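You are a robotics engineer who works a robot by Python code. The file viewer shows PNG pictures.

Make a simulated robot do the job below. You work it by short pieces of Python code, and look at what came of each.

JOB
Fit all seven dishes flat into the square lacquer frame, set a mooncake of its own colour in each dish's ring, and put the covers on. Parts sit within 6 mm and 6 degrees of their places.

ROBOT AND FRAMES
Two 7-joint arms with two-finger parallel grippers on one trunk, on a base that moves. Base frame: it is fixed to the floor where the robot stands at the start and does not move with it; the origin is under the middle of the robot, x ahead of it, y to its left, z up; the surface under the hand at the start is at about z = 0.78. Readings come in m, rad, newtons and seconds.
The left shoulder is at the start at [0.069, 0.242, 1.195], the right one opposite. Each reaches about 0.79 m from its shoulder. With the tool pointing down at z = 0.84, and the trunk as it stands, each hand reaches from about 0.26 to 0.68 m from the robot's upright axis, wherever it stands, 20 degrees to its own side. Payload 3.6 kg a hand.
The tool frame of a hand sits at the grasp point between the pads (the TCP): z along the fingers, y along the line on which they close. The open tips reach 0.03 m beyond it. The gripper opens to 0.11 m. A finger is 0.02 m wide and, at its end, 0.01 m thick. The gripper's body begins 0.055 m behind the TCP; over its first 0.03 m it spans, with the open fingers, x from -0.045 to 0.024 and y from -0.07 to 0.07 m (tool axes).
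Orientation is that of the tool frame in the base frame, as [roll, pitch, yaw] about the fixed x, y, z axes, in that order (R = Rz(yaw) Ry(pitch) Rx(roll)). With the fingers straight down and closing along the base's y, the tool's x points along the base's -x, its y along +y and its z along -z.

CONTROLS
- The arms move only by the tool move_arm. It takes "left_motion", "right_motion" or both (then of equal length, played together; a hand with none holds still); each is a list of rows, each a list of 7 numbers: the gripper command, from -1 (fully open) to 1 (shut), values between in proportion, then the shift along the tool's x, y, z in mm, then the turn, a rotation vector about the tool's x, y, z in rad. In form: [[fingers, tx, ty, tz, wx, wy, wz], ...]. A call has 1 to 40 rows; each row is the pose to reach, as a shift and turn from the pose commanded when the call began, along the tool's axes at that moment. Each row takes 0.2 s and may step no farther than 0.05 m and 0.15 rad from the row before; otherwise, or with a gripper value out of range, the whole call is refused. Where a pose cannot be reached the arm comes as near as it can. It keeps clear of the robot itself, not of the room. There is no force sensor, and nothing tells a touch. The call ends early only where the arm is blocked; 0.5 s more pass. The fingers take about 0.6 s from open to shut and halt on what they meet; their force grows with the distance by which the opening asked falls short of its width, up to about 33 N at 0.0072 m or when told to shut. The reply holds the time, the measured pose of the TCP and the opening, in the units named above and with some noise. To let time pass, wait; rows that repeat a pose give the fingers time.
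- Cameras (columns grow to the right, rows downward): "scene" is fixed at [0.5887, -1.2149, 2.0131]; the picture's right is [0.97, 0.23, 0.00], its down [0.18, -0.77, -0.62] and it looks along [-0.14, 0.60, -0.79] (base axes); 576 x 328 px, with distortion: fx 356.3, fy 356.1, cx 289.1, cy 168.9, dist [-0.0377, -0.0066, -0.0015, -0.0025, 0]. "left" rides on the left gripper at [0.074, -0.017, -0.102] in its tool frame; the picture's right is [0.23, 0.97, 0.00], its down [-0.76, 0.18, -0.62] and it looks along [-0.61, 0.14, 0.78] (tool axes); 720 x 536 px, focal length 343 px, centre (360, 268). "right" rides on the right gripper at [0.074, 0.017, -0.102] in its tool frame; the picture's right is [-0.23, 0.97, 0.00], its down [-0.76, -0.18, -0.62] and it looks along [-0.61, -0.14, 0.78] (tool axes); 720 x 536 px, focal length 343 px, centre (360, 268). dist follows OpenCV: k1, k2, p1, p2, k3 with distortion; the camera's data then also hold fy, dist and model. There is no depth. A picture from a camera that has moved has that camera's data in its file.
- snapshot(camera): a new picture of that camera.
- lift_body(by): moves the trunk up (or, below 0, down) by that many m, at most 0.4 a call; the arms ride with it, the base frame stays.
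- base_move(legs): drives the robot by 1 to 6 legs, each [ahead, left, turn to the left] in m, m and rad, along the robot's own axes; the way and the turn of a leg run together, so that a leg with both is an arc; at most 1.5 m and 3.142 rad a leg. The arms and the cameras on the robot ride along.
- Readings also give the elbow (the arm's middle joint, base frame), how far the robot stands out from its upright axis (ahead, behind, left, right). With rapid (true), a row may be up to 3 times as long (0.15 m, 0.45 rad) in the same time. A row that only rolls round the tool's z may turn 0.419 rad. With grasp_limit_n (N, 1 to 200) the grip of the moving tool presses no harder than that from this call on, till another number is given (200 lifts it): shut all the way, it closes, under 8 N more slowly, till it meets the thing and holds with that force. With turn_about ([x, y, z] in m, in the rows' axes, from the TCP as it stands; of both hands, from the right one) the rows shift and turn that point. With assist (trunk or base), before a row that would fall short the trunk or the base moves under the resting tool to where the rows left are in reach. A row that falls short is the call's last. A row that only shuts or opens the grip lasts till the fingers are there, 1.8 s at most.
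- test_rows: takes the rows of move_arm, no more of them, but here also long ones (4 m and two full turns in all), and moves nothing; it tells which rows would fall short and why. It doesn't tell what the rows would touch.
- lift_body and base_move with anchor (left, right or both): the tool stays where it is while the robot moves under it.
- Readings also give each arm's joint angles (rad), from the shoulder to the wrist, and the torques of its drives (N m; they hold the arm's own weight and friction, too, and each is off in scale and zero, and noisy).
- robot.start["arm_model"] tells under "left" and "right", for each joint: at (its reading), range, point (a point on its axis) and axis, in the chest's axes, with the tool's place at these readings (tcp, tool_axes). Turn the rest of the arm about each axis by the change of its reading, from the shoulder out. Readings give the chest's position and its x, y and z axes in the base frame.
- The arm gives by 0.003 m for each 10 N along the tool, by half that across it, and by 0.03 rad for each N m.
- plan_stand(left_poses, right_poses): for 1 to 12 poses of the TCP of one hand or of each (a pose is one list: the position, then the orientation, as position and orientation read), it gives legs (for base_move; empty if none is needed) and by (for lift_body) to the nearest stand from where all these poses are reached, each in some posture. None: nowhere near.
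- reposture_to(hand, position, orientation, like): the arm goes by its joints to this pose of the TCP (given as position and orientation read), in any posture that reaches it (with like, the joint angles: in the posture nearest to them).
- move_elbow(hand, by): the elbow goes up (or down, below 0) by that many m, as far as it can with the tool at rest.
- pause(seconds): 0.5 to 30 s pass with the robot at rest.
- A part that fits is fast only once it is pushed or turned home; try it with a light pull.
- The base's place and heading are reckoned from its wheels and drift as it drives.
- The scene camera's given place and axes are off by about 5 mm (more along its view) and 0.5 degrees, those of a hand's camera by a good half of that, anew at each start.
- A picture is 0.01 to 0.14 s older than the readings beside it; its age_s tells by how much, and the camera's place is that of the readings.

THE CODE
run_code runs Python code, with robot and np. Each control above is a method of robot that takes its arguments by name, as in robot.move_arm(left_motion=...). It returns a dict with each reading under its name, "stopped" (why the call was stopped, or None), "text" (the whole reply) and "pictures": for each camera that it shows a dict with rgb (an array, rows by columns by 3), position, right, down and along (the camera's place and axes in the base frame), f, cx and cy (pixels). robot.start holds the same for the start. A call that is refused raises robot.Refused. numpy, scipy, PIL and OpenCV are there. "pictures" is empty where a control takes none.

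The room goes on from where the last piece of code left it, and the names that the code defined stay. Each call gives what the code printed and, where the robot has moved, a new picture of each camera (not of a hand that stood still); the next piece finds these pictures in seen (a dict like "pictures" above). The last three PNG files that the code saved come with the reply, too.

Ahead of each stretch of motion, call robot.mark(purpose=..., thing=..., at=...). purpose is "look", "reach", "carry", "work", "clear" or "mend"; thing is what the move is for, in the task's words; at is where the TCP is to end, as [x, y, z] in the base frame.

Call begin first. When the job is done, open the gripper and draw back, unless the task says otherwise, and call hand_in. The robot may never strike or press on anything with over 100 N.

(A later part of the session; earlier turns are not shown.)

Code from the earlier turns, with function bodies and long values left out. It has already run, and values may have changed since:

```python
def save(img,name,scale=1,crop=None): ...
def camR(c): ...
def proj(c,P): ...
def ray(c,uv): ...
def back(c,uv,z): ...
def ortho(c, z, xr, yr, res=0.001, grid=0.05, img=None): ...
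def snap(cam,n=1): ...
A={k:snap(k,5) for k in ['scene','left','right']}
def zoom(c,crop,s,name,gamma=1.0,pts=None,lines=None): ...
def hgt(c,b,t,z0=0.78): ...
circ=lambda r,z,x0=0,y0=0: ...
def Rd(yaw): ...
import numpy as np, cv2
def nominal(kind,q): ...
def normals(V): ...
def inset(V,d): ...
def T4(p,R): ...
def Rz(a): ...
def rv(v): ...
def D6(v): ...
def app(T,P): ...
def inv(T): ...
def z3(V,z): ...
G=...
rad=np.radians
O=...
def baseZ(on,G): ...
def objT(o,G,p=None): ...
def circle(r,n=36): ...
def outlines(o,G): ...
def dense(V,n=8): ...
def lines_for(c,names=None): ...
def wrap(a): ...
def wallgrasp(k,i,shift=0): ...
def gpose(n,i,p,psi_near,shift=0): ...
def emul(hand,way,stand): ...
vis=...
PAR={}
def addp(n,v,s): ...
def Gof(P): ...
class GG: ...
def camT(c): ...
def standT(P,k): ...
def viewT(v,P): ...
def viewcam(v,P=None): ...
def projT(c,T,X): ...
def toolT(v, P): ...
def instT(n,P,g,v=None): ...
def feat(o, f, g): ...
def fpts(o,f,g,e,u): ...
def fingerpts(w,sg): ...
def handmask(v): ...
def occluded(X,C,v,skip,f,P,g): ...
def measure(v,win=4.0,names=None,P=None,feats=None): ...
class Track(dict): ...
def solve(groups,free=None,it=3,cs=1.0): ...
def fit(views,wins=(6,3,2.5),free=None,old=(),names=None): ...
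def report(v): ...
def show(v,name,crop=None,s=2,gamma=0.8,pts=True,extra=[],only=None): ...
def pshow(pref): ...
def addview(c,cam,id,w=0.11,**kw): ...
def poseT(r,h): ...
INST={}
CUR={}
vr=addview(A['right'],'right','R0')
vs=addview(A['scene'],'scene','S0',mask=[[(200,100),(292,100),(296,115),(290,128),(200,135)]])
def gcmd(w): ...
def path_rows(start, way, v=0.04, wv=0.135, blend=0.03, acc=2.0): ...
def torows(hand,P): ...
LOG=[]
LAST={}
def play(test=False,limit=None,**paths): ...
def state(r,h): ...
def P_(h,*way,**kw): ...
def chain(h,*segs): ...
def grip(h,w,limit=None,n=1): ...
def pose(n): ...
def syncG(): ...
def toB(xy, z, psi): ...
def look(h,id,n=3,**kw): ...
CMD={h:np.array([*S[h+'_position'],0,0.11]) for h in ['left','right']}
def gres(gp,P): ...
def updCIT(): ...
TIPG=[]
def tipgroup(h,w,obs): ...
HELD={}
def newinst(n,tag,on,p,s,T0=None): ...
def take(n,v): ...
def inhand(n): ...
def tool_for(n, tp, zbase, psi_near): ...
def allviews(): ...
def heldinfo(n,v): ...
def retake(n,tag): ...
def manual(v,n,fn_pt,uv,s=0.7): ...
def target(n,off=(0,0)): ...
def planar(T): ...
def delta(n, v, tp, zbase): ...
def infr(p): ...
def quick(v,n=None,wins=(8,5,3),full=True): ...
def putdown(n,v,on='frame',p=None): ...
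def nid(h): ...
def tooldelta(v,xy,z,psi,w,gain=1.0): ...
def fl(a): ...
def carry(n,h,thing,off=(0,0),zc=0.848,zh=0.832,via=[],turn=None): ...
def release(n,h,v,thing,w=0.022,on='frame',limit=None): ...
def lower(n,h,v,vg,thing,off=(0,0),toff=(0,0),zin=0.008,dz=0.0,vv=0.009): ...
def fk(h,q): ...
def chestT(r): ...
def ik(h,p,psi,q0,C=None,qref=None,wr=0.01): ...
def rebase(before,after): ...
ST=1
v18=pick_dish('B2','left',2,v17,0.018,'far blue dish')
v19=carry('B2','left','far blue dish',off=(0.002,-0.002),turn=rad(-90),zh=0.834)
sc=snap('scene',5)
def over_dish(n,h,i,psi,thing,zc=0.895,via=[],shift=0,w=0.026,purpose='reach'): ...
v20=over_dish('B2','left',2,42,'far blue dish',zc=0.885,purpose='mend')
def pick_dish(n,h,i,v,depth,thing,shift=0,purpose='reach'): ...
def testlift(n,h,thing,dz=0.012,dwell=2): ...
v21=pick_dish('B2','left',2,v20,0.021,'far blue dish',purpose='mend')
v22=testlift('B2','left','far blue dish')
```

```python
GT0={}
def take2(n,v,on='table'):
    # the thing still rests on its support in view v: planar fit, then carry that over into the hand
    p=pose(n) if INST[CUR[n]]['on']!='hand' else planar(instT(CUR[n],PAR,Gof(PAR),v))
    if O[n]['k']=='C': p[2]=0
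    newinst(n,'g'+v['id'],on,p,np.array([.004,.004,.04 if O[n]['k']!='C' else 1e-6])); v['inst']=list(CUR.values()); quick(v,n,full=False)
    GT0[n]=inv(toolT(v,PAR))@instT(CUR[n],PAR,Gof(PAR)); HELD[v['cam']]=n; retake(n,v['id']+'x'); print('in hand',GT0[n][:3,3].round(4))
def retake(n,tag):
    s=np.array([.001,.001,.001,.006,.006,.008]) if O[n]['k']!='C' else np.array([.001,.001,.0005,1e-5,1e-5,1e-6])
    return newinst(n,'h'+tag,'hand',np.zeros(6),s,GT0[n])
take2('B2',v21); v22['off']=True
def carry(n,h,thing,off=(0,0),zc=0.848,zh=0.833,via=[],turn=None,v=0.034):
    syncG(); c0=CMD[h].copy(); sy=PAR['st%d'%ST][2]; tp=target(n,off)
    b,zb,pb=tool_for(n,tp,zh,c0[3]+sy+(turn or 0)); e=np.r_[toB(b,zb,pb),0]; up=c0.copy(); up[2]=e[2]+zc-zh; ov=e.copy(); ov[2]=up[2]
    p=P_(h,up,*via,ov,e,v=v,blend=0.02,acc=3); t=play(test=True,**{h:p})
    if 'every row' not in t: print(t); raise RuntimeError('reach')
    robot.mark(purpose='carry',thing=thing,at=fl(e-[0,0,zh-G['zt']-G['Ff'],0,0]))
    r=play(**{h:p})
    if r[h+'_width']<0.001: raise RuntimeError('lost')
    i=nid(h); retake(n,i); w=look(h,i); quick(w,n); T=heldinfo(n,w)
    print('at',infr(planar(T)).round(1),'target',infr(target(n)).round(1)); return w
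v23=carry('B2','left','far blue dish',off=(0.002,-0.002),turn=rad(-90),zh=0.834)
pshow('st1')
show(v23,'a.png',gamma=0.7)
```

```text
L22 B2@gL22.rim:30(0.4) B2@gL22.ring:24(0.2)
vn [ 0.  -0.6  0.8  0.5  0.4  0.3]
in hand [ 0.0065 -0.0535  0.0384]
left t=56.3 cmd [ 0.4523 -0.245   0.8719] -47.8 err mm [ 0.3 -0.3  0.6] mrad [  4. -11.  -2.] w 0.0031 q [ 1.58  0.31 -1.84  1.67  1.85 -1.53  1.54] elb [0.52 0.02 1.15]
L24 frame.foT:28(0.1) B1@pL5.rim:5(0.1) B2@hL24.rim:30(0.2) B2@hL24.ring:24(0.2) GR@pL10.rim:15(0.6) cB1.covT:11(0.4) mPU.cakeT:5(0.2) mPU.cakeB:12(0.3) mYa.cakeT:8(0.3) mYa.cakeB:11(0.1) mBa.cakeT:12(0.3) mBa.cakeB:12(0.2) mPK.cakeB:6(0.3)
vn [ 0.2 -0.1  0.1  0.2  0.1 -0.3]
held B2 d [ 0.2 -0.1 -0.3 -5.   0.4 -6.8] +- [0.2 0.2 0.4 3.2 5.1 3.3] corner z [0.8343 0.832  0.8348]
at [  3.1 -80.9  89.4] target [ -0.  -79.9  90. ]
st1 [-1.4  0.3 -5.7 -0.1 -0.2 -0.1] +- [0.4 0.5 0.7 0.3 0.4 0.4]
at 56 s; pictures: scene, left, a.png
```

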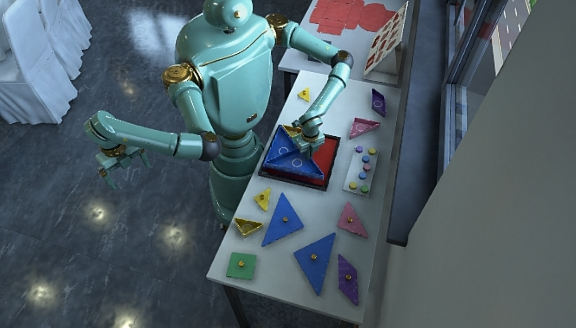

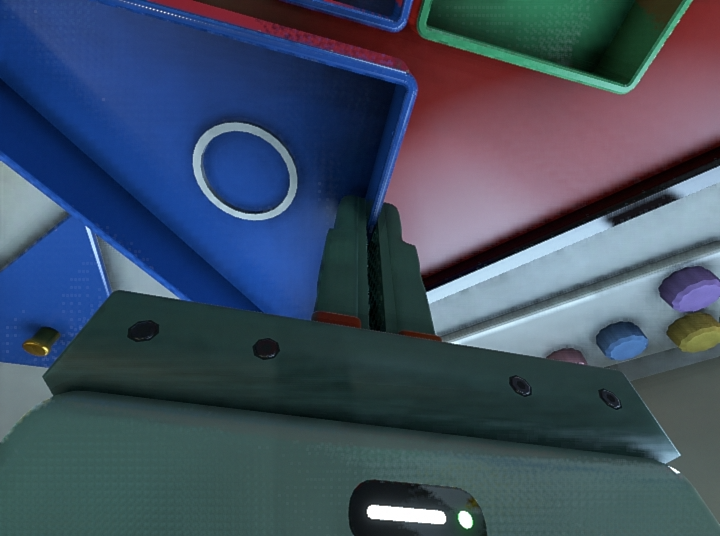

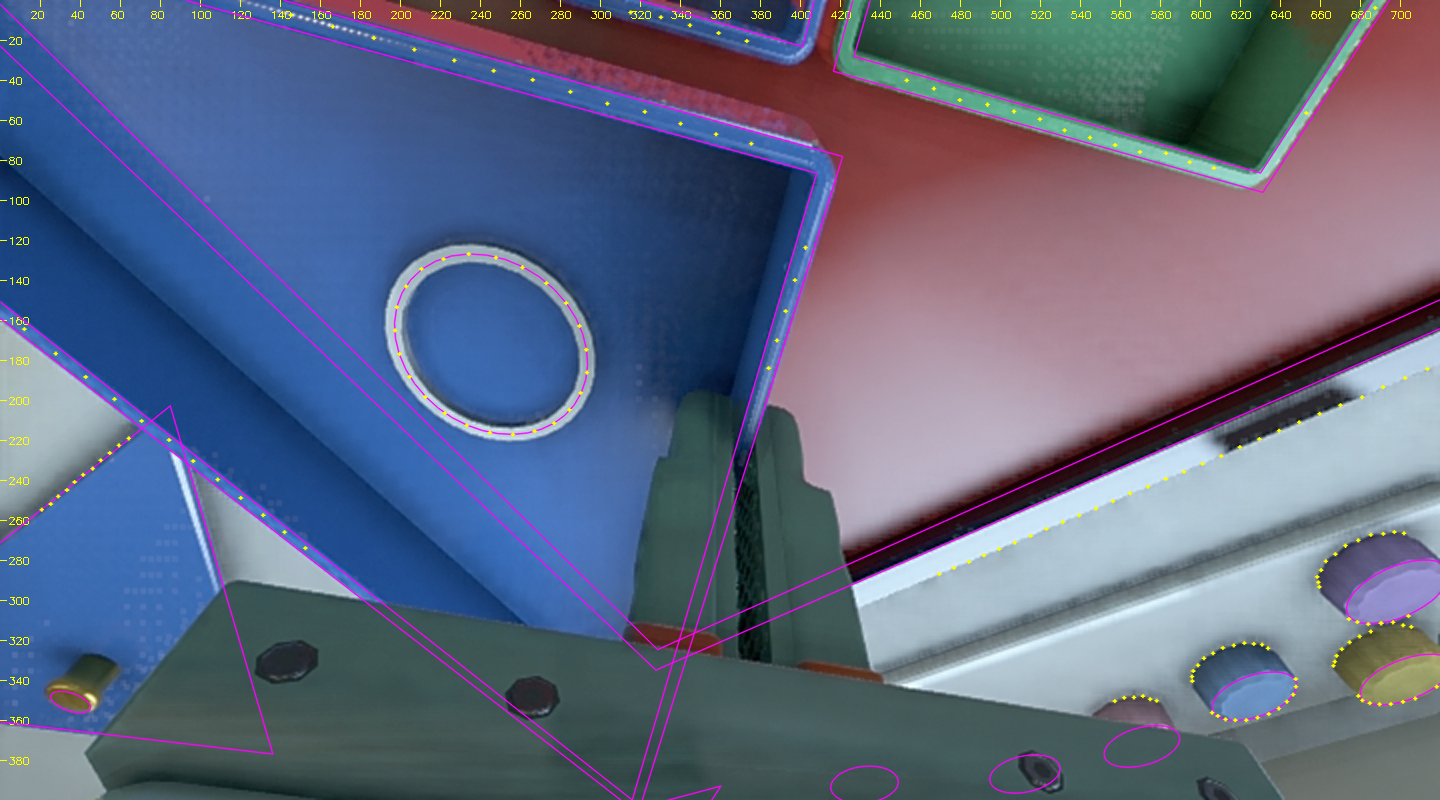

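```python
v24=lower('B2','left',v23,v21,'far blue dish',off=(0.0015,0.0),toff=(0,0.0003),zin=0.004,dz=0.0005)
show(v24,'a.png',gamma=0.7)
```

```text
shift mm [ -3.4   1.9 -39.7] turn deg 0.63
shift mm [ -1.9   1.5 -39.7] turn deg 0.63
left t=58.0 cmd [ 0.449  -0.2431  0.8309] -47.1 err mm [-1.8  0.6  2.4] mrad [-5.  1. -5.] w 0.0031 q [ 1.49  0.3  -1.86  1.62  1.75 -1.46  1.51] elb [0.51 0.02 1.12]
L25 frame.foT:22(0.2) B1@pL5.rim:9(1.3) B2@hL25.rim:30(0.2) B2@hL25.ring:24(0.2) GR@pL10.rim:13(0.4) cB1.covB:3(0.6) mPU.cakeB:6(0.5) mYa.cakeB:2(0.7)
vn [ 0.1  0.5  0.  -0.4  0.2  0.1]
held B2 d [ 0.3 -0.  -0.1 -4.3  0.4 -6.8] +- [0.2 0.2 0.4 3.2 5.1 3.4] corner z [0.7936 0.7935 0.7949]
at [ -0.6 -79.1  89.9] target [  0.  -79.6  90. ] torques [13.58, -0.11, 7.71, 0.09, 0.23, 0.14, -0.12] [13.31, -0.53, 7.25, 1.34, 0.1, 0.18, -0.03]
at 58 s; pictures: scene, left, a.png
```

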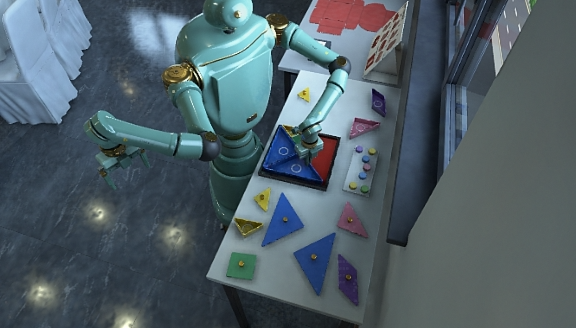

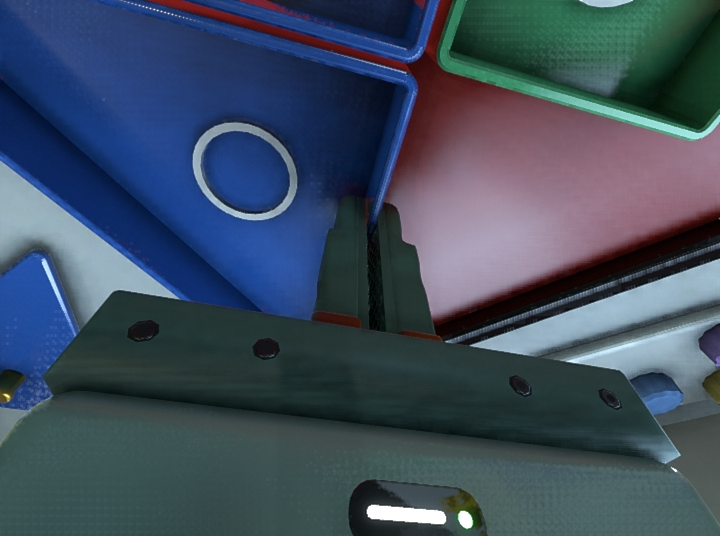

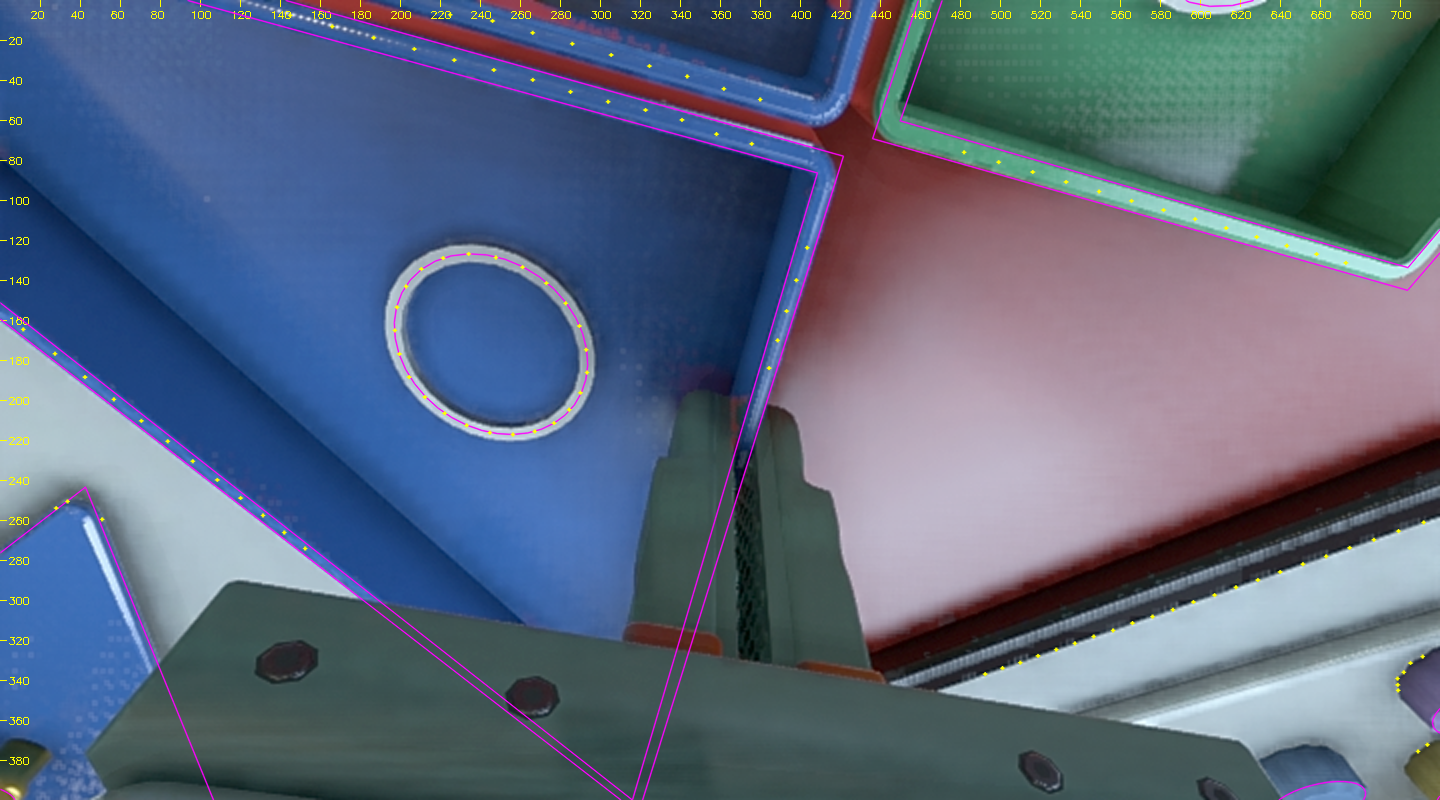

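```python
v25=release('B2','left',v24,'far blue dish')
v26=over_dish('PU','left',2,-84,'purple dish',zc=0.885)
show(v26,'a.png',gamma=0.7)
a,pa=gpose('YR',1,pose('YR'),rad(181)); e=np.r_[toB(a,0.93,pa),0.11]
q,err,el=ik('right',e[:3],e[3],np.array([1.43,1.2,-1.73,1.83,1.9,-1.34,-2.5]),wr=np.array([.03,.003,.03,.003,1e-4,1e-4,1e-4])); print(e,q.round(2),err,el.round(2))
b,pb=gpose('YR',1,target('YR'),pa-rad(93)); e2=np.r_[toB(b,0.835,pb),0]
q2,err,el=ik('right',e2[:3],e2[3],q,wr=np.array([.03,.003,.03,.003,1e-4,1e-4,1e-4])); print(e2,q2.round(2),err,el.round(2))
```

```text
left t=58.7 cmd [ 0.449  -0.2431  0.8309] -47.1 err mm [-2.1  1.6  1.8] mrad [-5.  1. -5.] w 0.0224 q [ 1.49  0.3  -1.86  1.62  1.75 -1.47  1.51] elb [0.51 0.02 1.12]
L26 frame.foT:19(0.2) B1@pL5.rim:10(0.8) B2@pL25.rim:44(0.2) B2@pL25.ring:24(0.3) GR@pL10.rim:14(0.4) cB1.covB:3(0.6) mPU.cakeB:6(0.4) mYa.cakeB:2(0.3)
vn [ 0.5  0.5 -0.3 -0.4  0.5  0.3]
B2 set at [ -0.2 -78.4  90.1] target [ -0.  -79.9  90. ]
left t=63.1 cmd [0.7415 0.2422 0.8718] -83.0 err mm [-1.4  0.2  4. ] mrad [ 1. -5. -3.] w 0.0252 q [ 1.44  1.24 -1.68  1.04  2.09 -1.44 -0.73] elb [0.47 0.3  1.16]
L27 PU.rim:41(0.5) PU.ring:20(0.1)
vn [-0.1 -0.2 -0.3  0.3 -0.1  0.1]
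PU [0.7107 0.2348 0.1181]
[ 0.2877777  -0.57160953  0.92963642  3.16896891  0.11      ] [ 1.56  1.05 -1.63  1.81  1.96 -1.69 -2.4 ] 2.771583079375084e-05 [ 0.01 -0.61  1.17]
[ 0.4738129  -0.19736966  0.83470577  1.52765415  0.        ] [ 1.39 -0.15 -1.74  1.15  1.8  -1.59 -0.23] 3.935447053904362e-05 [ 0.26 -0.38  1.1 ]
at 63 s; pictures: scene, left, a.png
```

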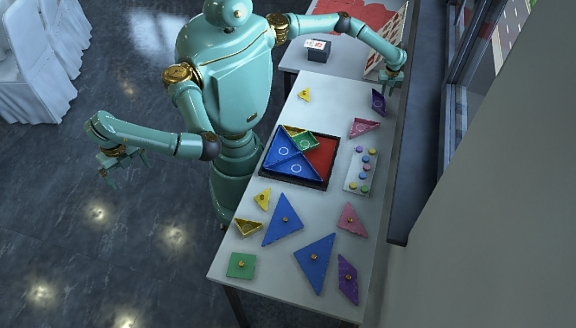

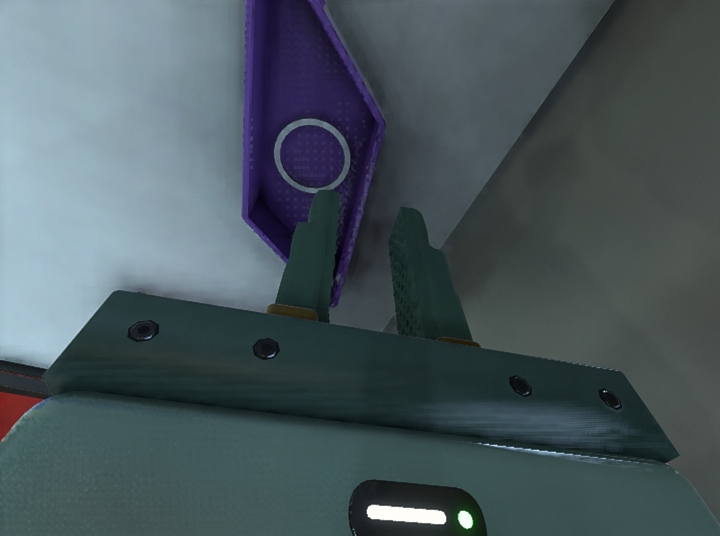

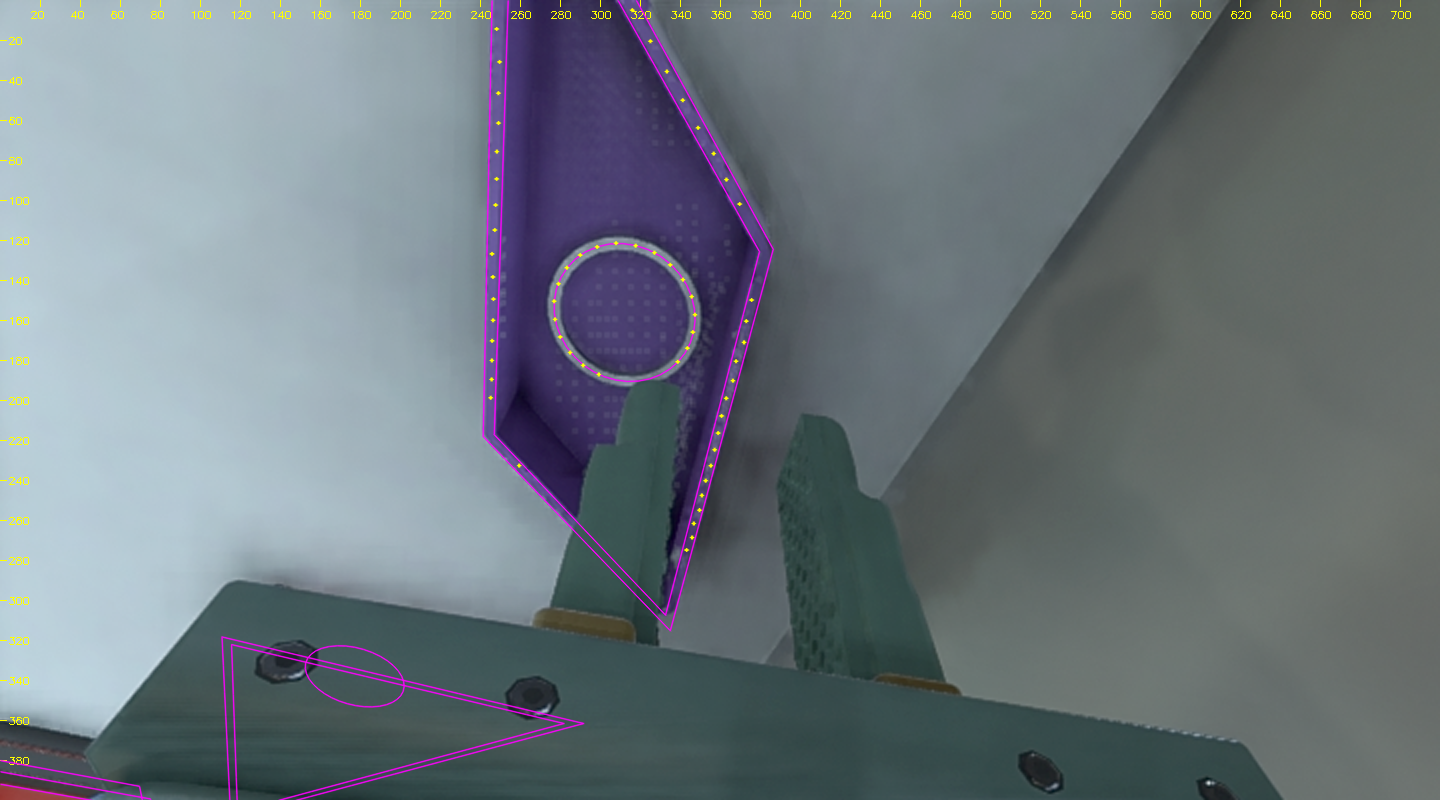

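```python
print(LAST['r']['text'])
sc=snap('scene',5); 
fit([vs],wins=(4,3),free=lambda k:k=='he.scene'); pshow('he.s')
vsn=dict(vs); vsn['c']=sc; cS=viewcam(vsn)
T=toolT(v26,PAR)
box=lambda y,z:app(T,np.array([[-.045,-y,z],[.024,-y,z],[.024,y,z],[-.045,y,z],[-.045,-y,z]]))
zoom(cS,(350,10,450,130),10,'a.png',0.6,lines=[proj(cS,box(0.07,-0.055)),proj(cS,box(0.07,-0.085))])
zoom(cS,(340,150,450,328),7,'b.png',0.6)
zoom(v26['c'],(360,0,720,536),2,'c.png',0.5)
for z in [0.78,0.85,0.9,0.95,1.0]: print(z,back(cS,[(409,90),(388,240),(407,246)],z).round(3).tolist())
print('table far edge',back(viewcam(v26),[(612,0),(440,250)],G['zt']).round(3))
```

```text
time: 63.1
left_position: [0.7401, 0.2424, 0.8758]
left_orientation: [3.137, 0.0, 1.69]
left_width: 0.0252
left_joint angles: [1.443, 1.236, -1.682, 1.04, 2.093, -1.435, -0.726]
left_joint torques: [9.54, 4.29, 5.18, -1.08, -0.01, 0.07, -0.01]
left_elbow: [0.4699, 0.2975, 1.1632]
right_position: [-0.0504, -0.6594, 1.1249]
right_orientation: [3.141, -0.002, 2.618]
right_width: 0.1103
right_joint angles: [1.587, 0.281, 1.114, 1.995, 0.161, 2.876, -0.442]
right_joint torques: [11.37, 2.03, -7.14, 0.95, -0.19, 0.01, -0.03]
right_elbow: [0.1758, -0.5479, 1.1769]
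left joints allow a turn about the tool's z of: [2.269, -3.84]
trunk travel left (down, up): [-0.315, 0.448]
robot x, y, heading: [0.0392, -0.0586, -0.518]
stands out: [0.513, 0.326, 0.684, 0.634]
chest position: [0.0823, -0.0849, 1.2011]
chest axes: [[0.8585, -0.4946, -0.1353], [0.4992, 0.8665, -0.0001], [0.1173, -0.0675, 0.9908]]
he.scene [11.  -2.2 21.1 -1.3 -3.1 -1.1] +- [2.7 2.3 1.7 1.5 1.8 1.2]

0.78 [[0.868, 0.39, 0.78], [0.815, -0.517, 0.78], [0.887, -0.526, 0.78]]
0.85 [[0.852, 0.299, 0.85], [0.803, -0.556, 0.85], [0.87, -0.565, 0.85]]
0.9 [[0.841, 0.234, 0.9], [0.794, -0.584, 0.9], [0.858, -0.592, 0.9]]
0.95 [[0.83, 0.169, 0.95], [0.785, -0.612, 0.95], [0.846, -0.62, 0.95]]
1.0 [[0.819, 0.103, 1.0], [0.776, -0.64, 1.0], [0.834, -0.648, 1.0]]
table far edge [[0.82  0.349 0.782]
 [0.813 0.199 0.782]]
at 63 s; pictures: a.png, b.png, c.png
```

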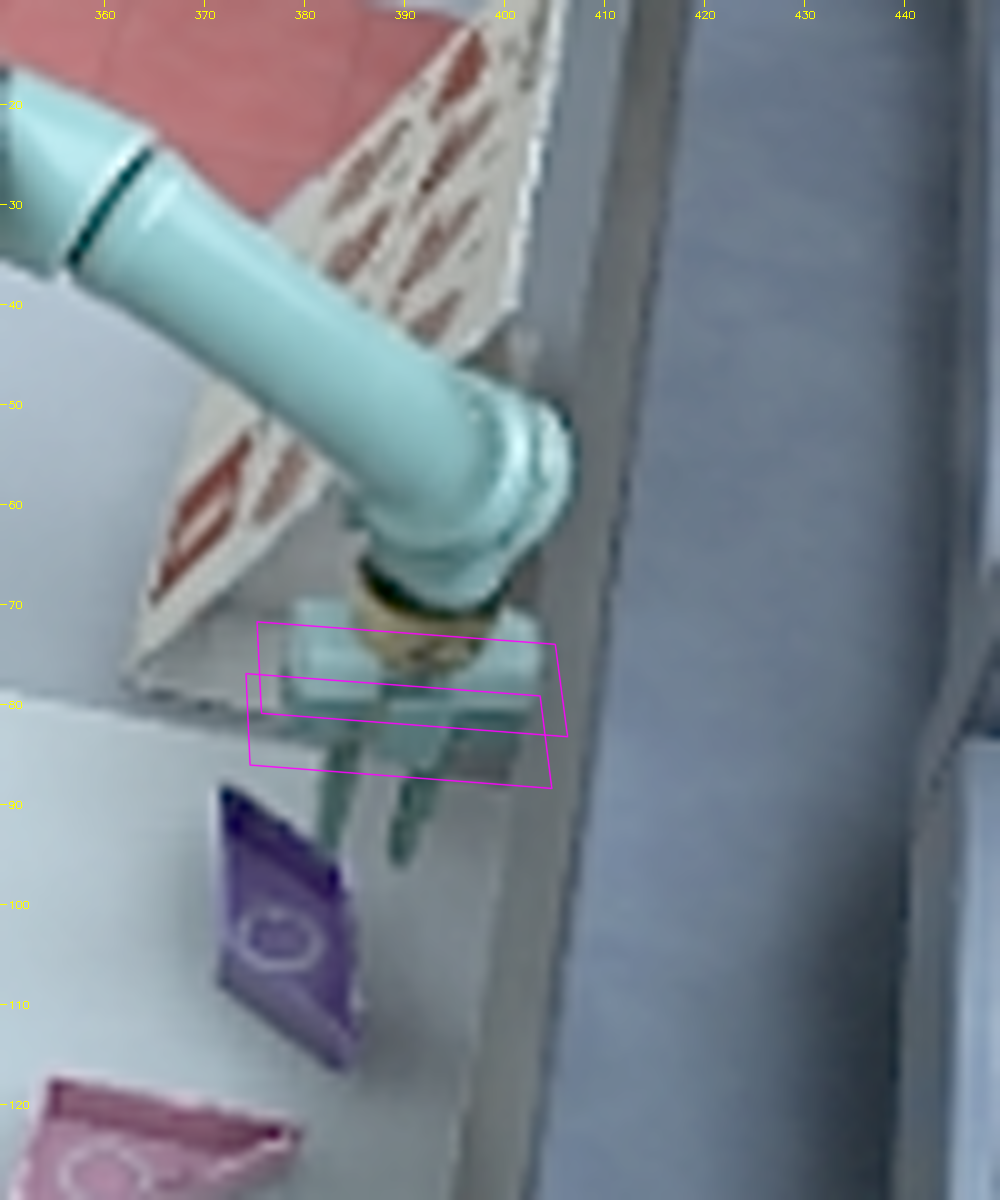

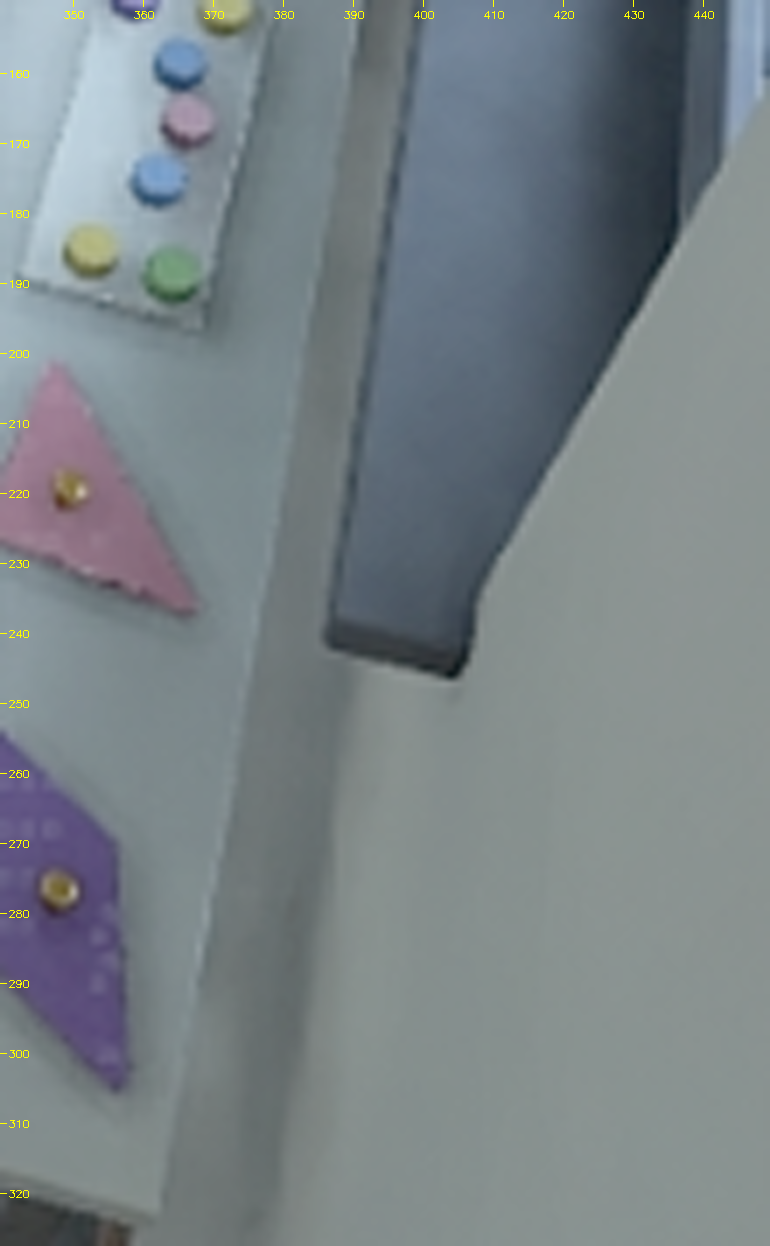

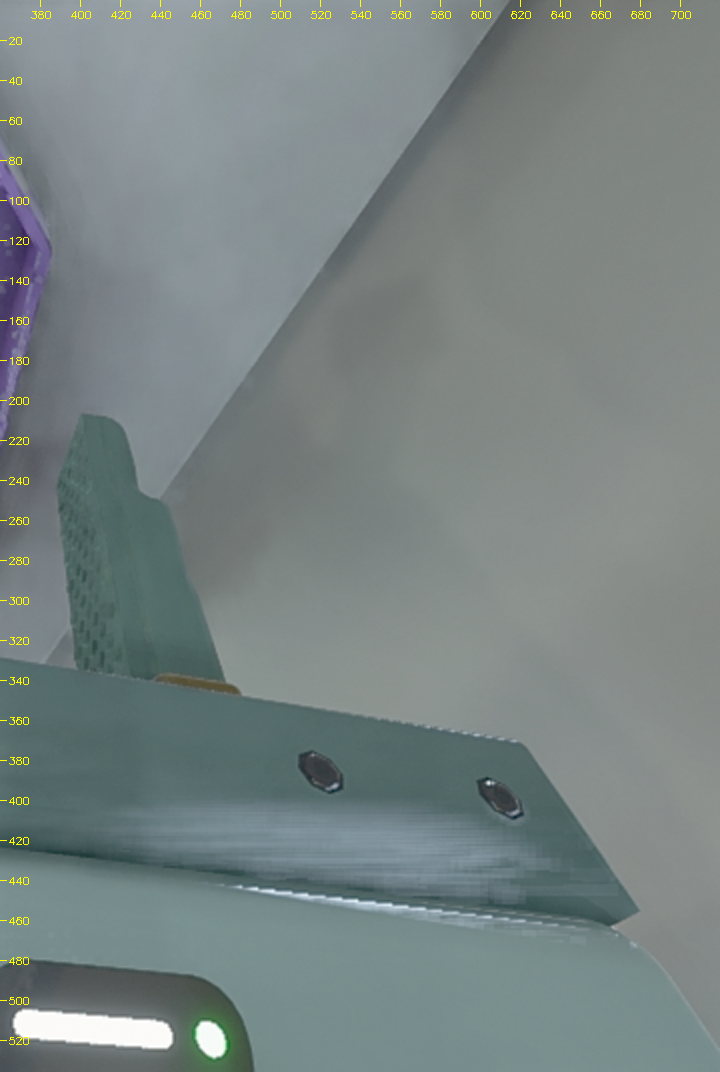

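```python
W=back(viewcam(vr),[(0,265.5),(195,238.5)],0.0); print('wall foot',W.round(3))
for z in [1.0,1.05,1.1,1.15,1.2]: print(z,back(cS,[(412,57),(399,160),(387.5,238),(407.5,240)],z).round(3).tolist())
robot.mark(purpose='reach',thing='right yellow dish',at=fl(e-[0,0,0.108,0,0]))
r=robot.reposture_to(hand='right',position=fl(e),orientation=[float(x) for x in Rd(e[3]).as_euler('xyz')],like=[float(x) for x in q])
LAST['r']=r; LOG.append(r); CMD['right']=e.copy(); state(r,'right'); print(r['stopped']); state(r,'left')
w27=look('right',nid('right')); quick(w27,wins=(12,8,5,3)); pshow('he.r'); pshow('o.YR'); pshow('st1')
for g in TIPG: print((g['fn'](PAR)*0.8).round(1))
show(w27,'a.png',gamma=0.7)
```

```text
wall foot [[ 0.73  -2.366  0.   ]
 [ 0.785 -1.418  0.   ]]
1.0 [[0.827, 0.355, 1.0], [0.793, -0.307, 1.0], [0.774, -0.634, 1.0], [0.835, -0.627, 1.0]]
1.05 [[0.815, 0.277, 1.05], [0.783, -0.351, 1.05], [0.765, -0.662, 1.05], [0.823, -0.655, 1.05]]
1.1 [[0.804, 0.2, 1.1], [0.774, -0.396, 1.1], [0.756, -0.69, 1.1], [0.811, -0.684, 1.1]]
1.15 [[0.792, 0.122, 1.15], [0.764, -0.441, 1.15], [0.747, -0.718, 1.15], [0.799, -0.712, 1.15]]
1.2 [[0.781, 0.044, 1.2], [0.754, -0.485, 1.2], [0.738, -0.747, 1.2], [0.787, -0.741, 1.2]]
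right t=69.7 cmd [ 0.2878 -0.5716  0.9296] 181.6 err mm [0.9 0.5 0.2] mrad [0. 4. 2.] w 0.1103 q [ 1.52  1.05 -1.58  1.81  1.96 -1.72 -2.4 ] elb [ 0.01 -0.62  1.17]
None
left t=69.7 cmd [0.7415 0.2422 0.8718] -83.0 err mm [-1.1  0.   3.7] mrad [ 1. -5. -3.] w 0.0252 q [ 1.44  1.23 -1.68  1.04  2.09 -1.43 -0.73] elb [0.47 0.3  1.16]
R28 frame.fiT:8(0.5) frame.foT:4(0.7) frame.foB:17(0.3) YR.rim:43(0.2) YR.ring:24(0.3) cYR.covT:13(0.2) cYR.covB:33(0.3) cYR.knobT:6(1.1) cYR.knobB:6(0.8) cB1.covB:11(1.0) cGR.covT:13(0.4) cGR.covB:11(0.2) cGR.knobT:5(0.6) cGR.knobB:6(1.0)
vn [ 0.1 -0.2  0.2  0.   0.1  0.8]
he.right [ -0.1   1.    4.3   3.    5.  -14.7] +- [0.2 0.4 0.4 1.2 0.9 0.9]

o.YR [  285.3  -597.9 -1543.1] +- [0.4 0.3 2.5]

st1 [-0.9 -0.1 -4.9 -0.  -0.3 -0.3] +- [0.4 0.4 0.5 0.3 0.3 0.4]

[-0.6  0.6  0.3  0.  -0.2 -1.8]
[ 0.4 -0.2 -0.2 -0.1]
[ 0.1 -1.2  0.1 -0.1  0.3  0.8 -0.6  1.9]
[-0.2  1.2]
[-1.2  0.6]
at 70 s; pictures: scene, right, a.png
```

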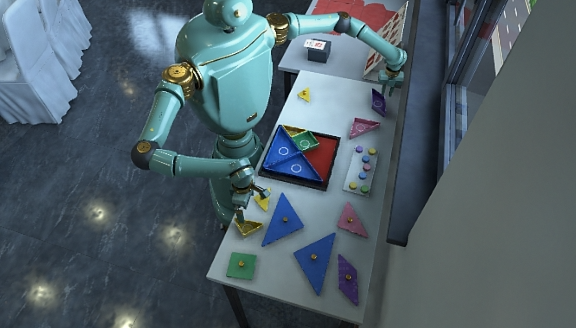

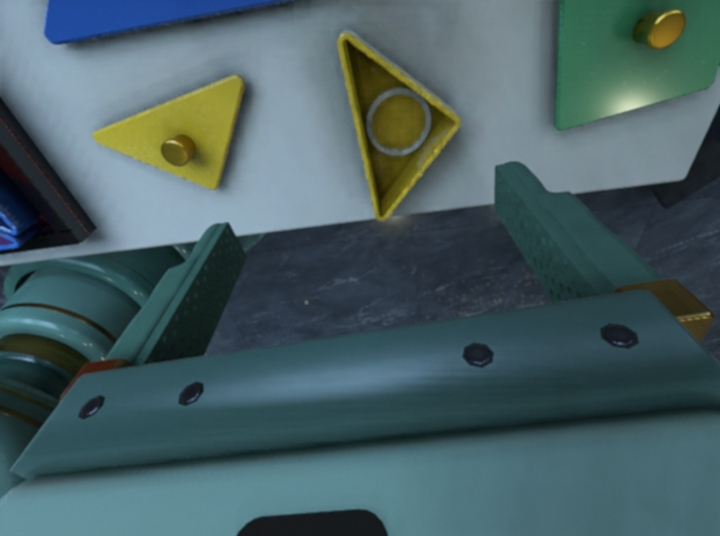

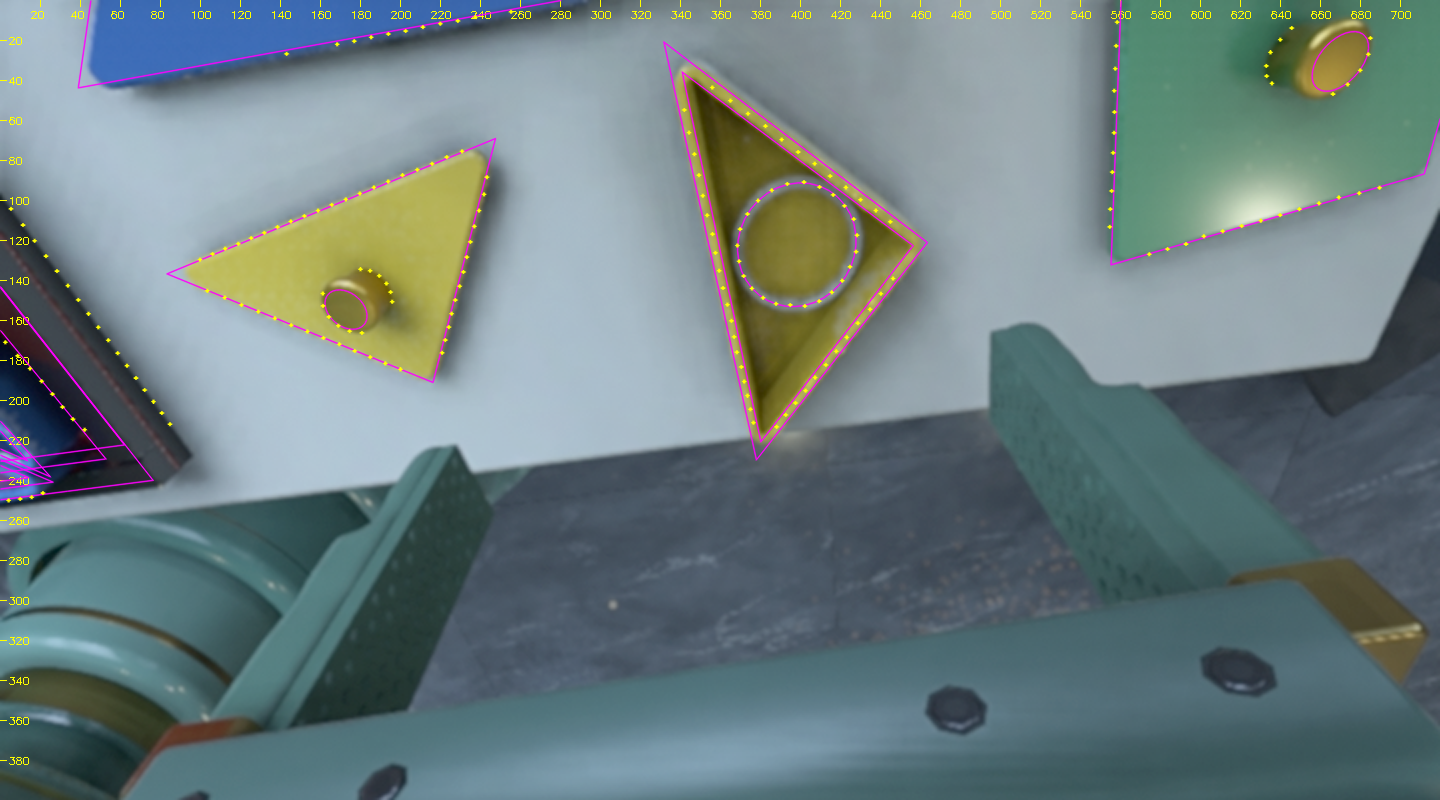

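```python
def pick_dish(n,h,i,v,depth,thing,shift=0,purpose='reach',w=0.026,vv=0.022):
    syncG(); a,pa=gpose(n,i,pose(n),CMD[h][3]+PAR['st%d'%ST][2],shift)
    e=tooldelta(v,a,G['zt']+G['H']-depth+0.03,pa,w,1.0); m=e.copy(); m[2]+=0.03
    robot.mark(purpose=purpose,thing=thing,at=fl(e))
    p=P_(h,m,e,v=vv,blend=0.01); p[:,4]=w
    play(**{h:p}); grip(h,0.0)
    x=look(h,nid(h)); take2(n,x); return x
w28=pick_dish('YR','right',1,w27,0.020,'right yellow dish',vv=0.02)
w29=testlift('YR','right','right yellow dish')
show(w28,'a.png',gamma=0.7);show(w29,'b.png',gamma=0.7)
```

```text
tool shift [   0.4   -0.8 -108.8] 0.03 servo part [-0.4 -1.1 -0.3 -4.7]
right t=72.3 cmd [ 0.2881 -0.5724  0.8208] 181.6 err mm [-0.5 -0.5  0.2] mrad [0. 6. 0.] w 0.0256 q [ 1.28  0.96 -1.59  1.65  1.71 -1.46 -2.53] elb [ 0.02 -0.6   1.12]
right t=72.9 cmd [ 0.2881 -0.5724  0.8208] 181.6 err mm [-0.1 -0.7  0.6] mrad [ 0.  6. -1.] w 0.0026 q [ 1.28  0.96 -1.59  1.65  1.71 -1.46 -2.53] elb [ 0.02 -0.6   1.12]
R29 YR@gR29.rim:22(0.6) YR@gR29.ring:12(0.2) cYR.covT:5(0.8) cYR.covB:26(0.4) cYR.knobT:5(1.7) cYR.knobB:6(1.7) cB1.covB:13(1.3) cGR.covT:2(0.2) cGR.covB:11(1.0)
vn [ 0.7 -0.5 -0.2  0.7  0.9  0.6]
in hand [0.0009 0.0253 0.0398]
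right t=74.4 cmd [ 0.2881 -0.5724  0.8328] 181.6 err mm [-0.8  0.5  0.4] mrad [ 0.  4. -1.] w 0.0026 q [ 1.3   0.97 -1.58  1.68  1.74 -1.5  -2.51] elb [ 0.02 -0.61  1.12]
R30 YR@hR30.rim:22(0.2) YR@hR30.ring:12(0.2) cYR.covT:8(0.4) cYR.covB:29(0.5) cYR.knobT:6(1.4) cYR.knobB:6(1.4) cB1.covB:16(0.9) cGR.covT:3(0.5) cGR.covB:11(0.4)
vn [-0.1 -0.5 -0.4  0.6  0.   0.2]
held YR d [-0.2  0.3  0.8 -3.7  2.1 -1.4] +- [0.2 0.2 0.4 4.9 5.  4.1] corner z [0.7954 0.7953 0.7957]
in hand [0.0011 0.0251 0.0389]
at 74 s; pictures: scene, right, a.png, b.png
```

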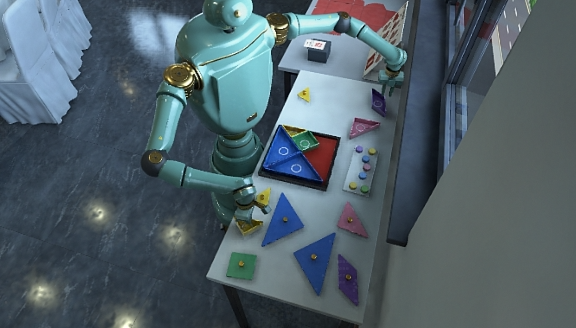

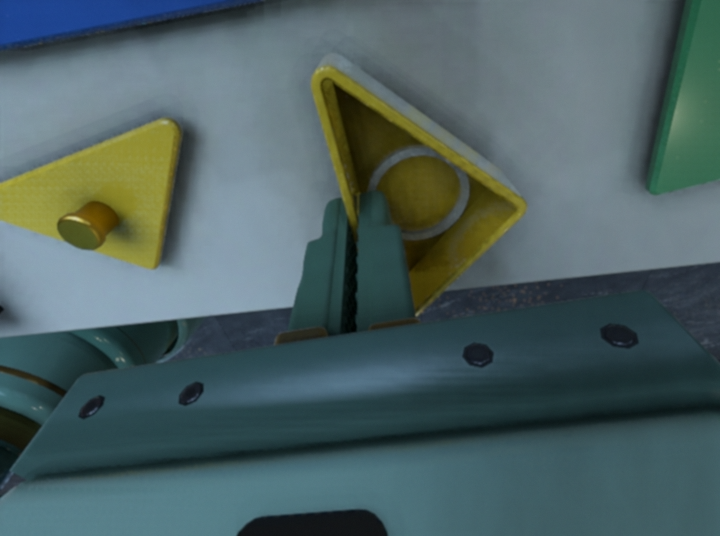

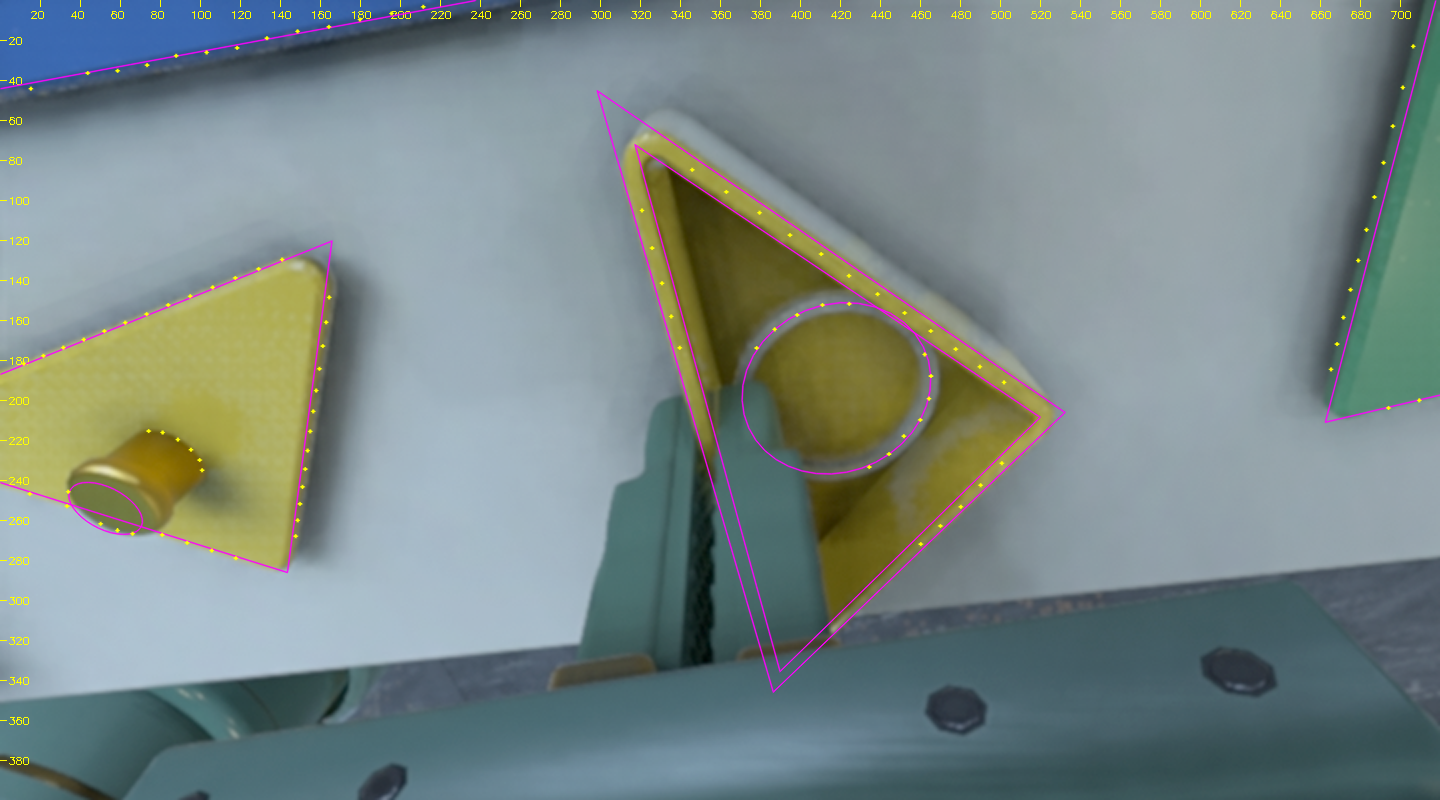

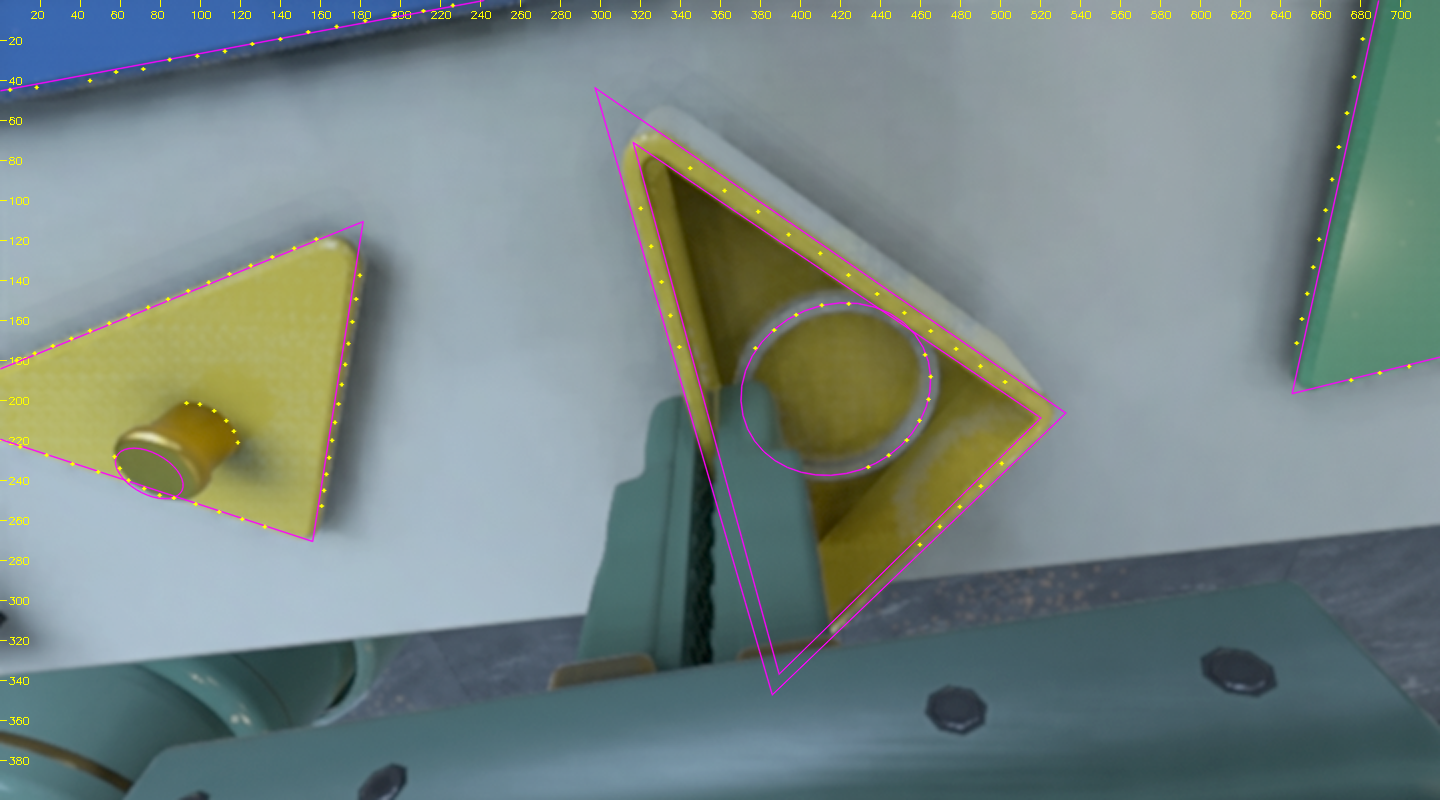

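```python
addp('G.kR',0.009,0.001); addp('G.kr',0.0078,0.001); addp('G.kh',0.018,0.003)
exec(vis[vis.index('def feat'):vis.index('FEATS=')].replace("if f=='knobT': return g['kr']","if f=='knobT': return g['kR']"))
w30=carry('YR','right','right yellow dish',off=(0.006,0),turn=rad(-93))
pshow('G.');pshow('he');pshow('st1')
for n in ['B1','GR','YL','B2']: print(n,infr(pose(n)).round(1))
show(w30,'a.png',gamma=0.7)
```

```text
right t=78.2 cmd [ 0.4797 -0.1967  0.8717] 86.8 err mm [-0.2  1.5  0.8] mrad [-0. -3. -2.] w 0.0026 q [ 1.52 -0.15 -1.8   1.2   1.93 -1.57 -0.19] elb [ 0.27 -0.39  1.14]
R31 frame.foT:15(0.2) B1@pL5.rim:32(0.7) B1@pL5.ring:17(0.7) B2@pL25.rim:18(0.4) GR@pL10.rim:17(0.3) GR@pL10.ring:13(0.3) YL@pL15.rim:4(0.3) YL@pL15.ring:4(1.3) YR@hR31.rim:22(0.3) YR@hR31.ring:12(0.2) mPU.cakeT:4(0.7) mPU.cakeB:12(0.5) mYa.cakeT:2(1.0) mYa.cakeB:9(0.6) mBa.cakeT:10(0.5) mBa.cakeB:8(0.4) mPK.cakeT:6(0.2) mPK.cakeB:7(0.2)
vn [ 0.  -0.9  0.   1.1 -1.1  1.4]
held YR d [ 0.   0.2 -0.1 -3.4 -1.3 -0.2] +- [0.2 0.3 0.5 4.9 5.1 4.1] corner z [0.8329 0.8331 0.8328]
at [ 46.    3.  179.8] target [  40.    0. -180.]
q 67.57(0.09); d 2.71(0.06); t 3.00(0.00); H 29.22(0.17); hf 5.84(0.18); rr 19.85(0.02); zt 782.21(0.32); Fi 137.21(0.09); Fw 11.57(0.08); Fh 22.42(0.18); Ff 11.98(0.14); cd 1.47(0.08); ch 6.81(0.24); kr 6.20(0.12); kh 18.49(0.34); mr 15.17(0.16); mh 14.78(0.30); tray 9.67(0.39); ct 1.55(0.26); plug 4.00(2.00); kR 8.24(0.23); 
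he.scene [11.  -2.2 21.1 -1.3 -3.1 -1.1] +- [2.7 2.3 1.7 1.5 1.8 1.2]
he.left [-2.5  0.1 -3.4 -0.7  3.1 -4.2] +- [0.1 0.2 0.3 0.5 0.5 0.4]
he.right [  0.3   0.8   4.5   5.1   2.3 -10.8] +- [0.2 0.3 0.3 0.9 0.7 0.6]

st1 [-0.9  0.1 -5.5 -0.1 -0.4 -0.5] +- [0.4 0.4 0.5 0.2 0.3 0.4]

B1 [-80.3  -0.1   0.1]
GR [ -0.8  68.9 -45.1]
YL [-67.1 107.8 -90.4]
B2 [ -0.3 -78.   90. ]
at 78 s; pictures: scene, right, a.png
```

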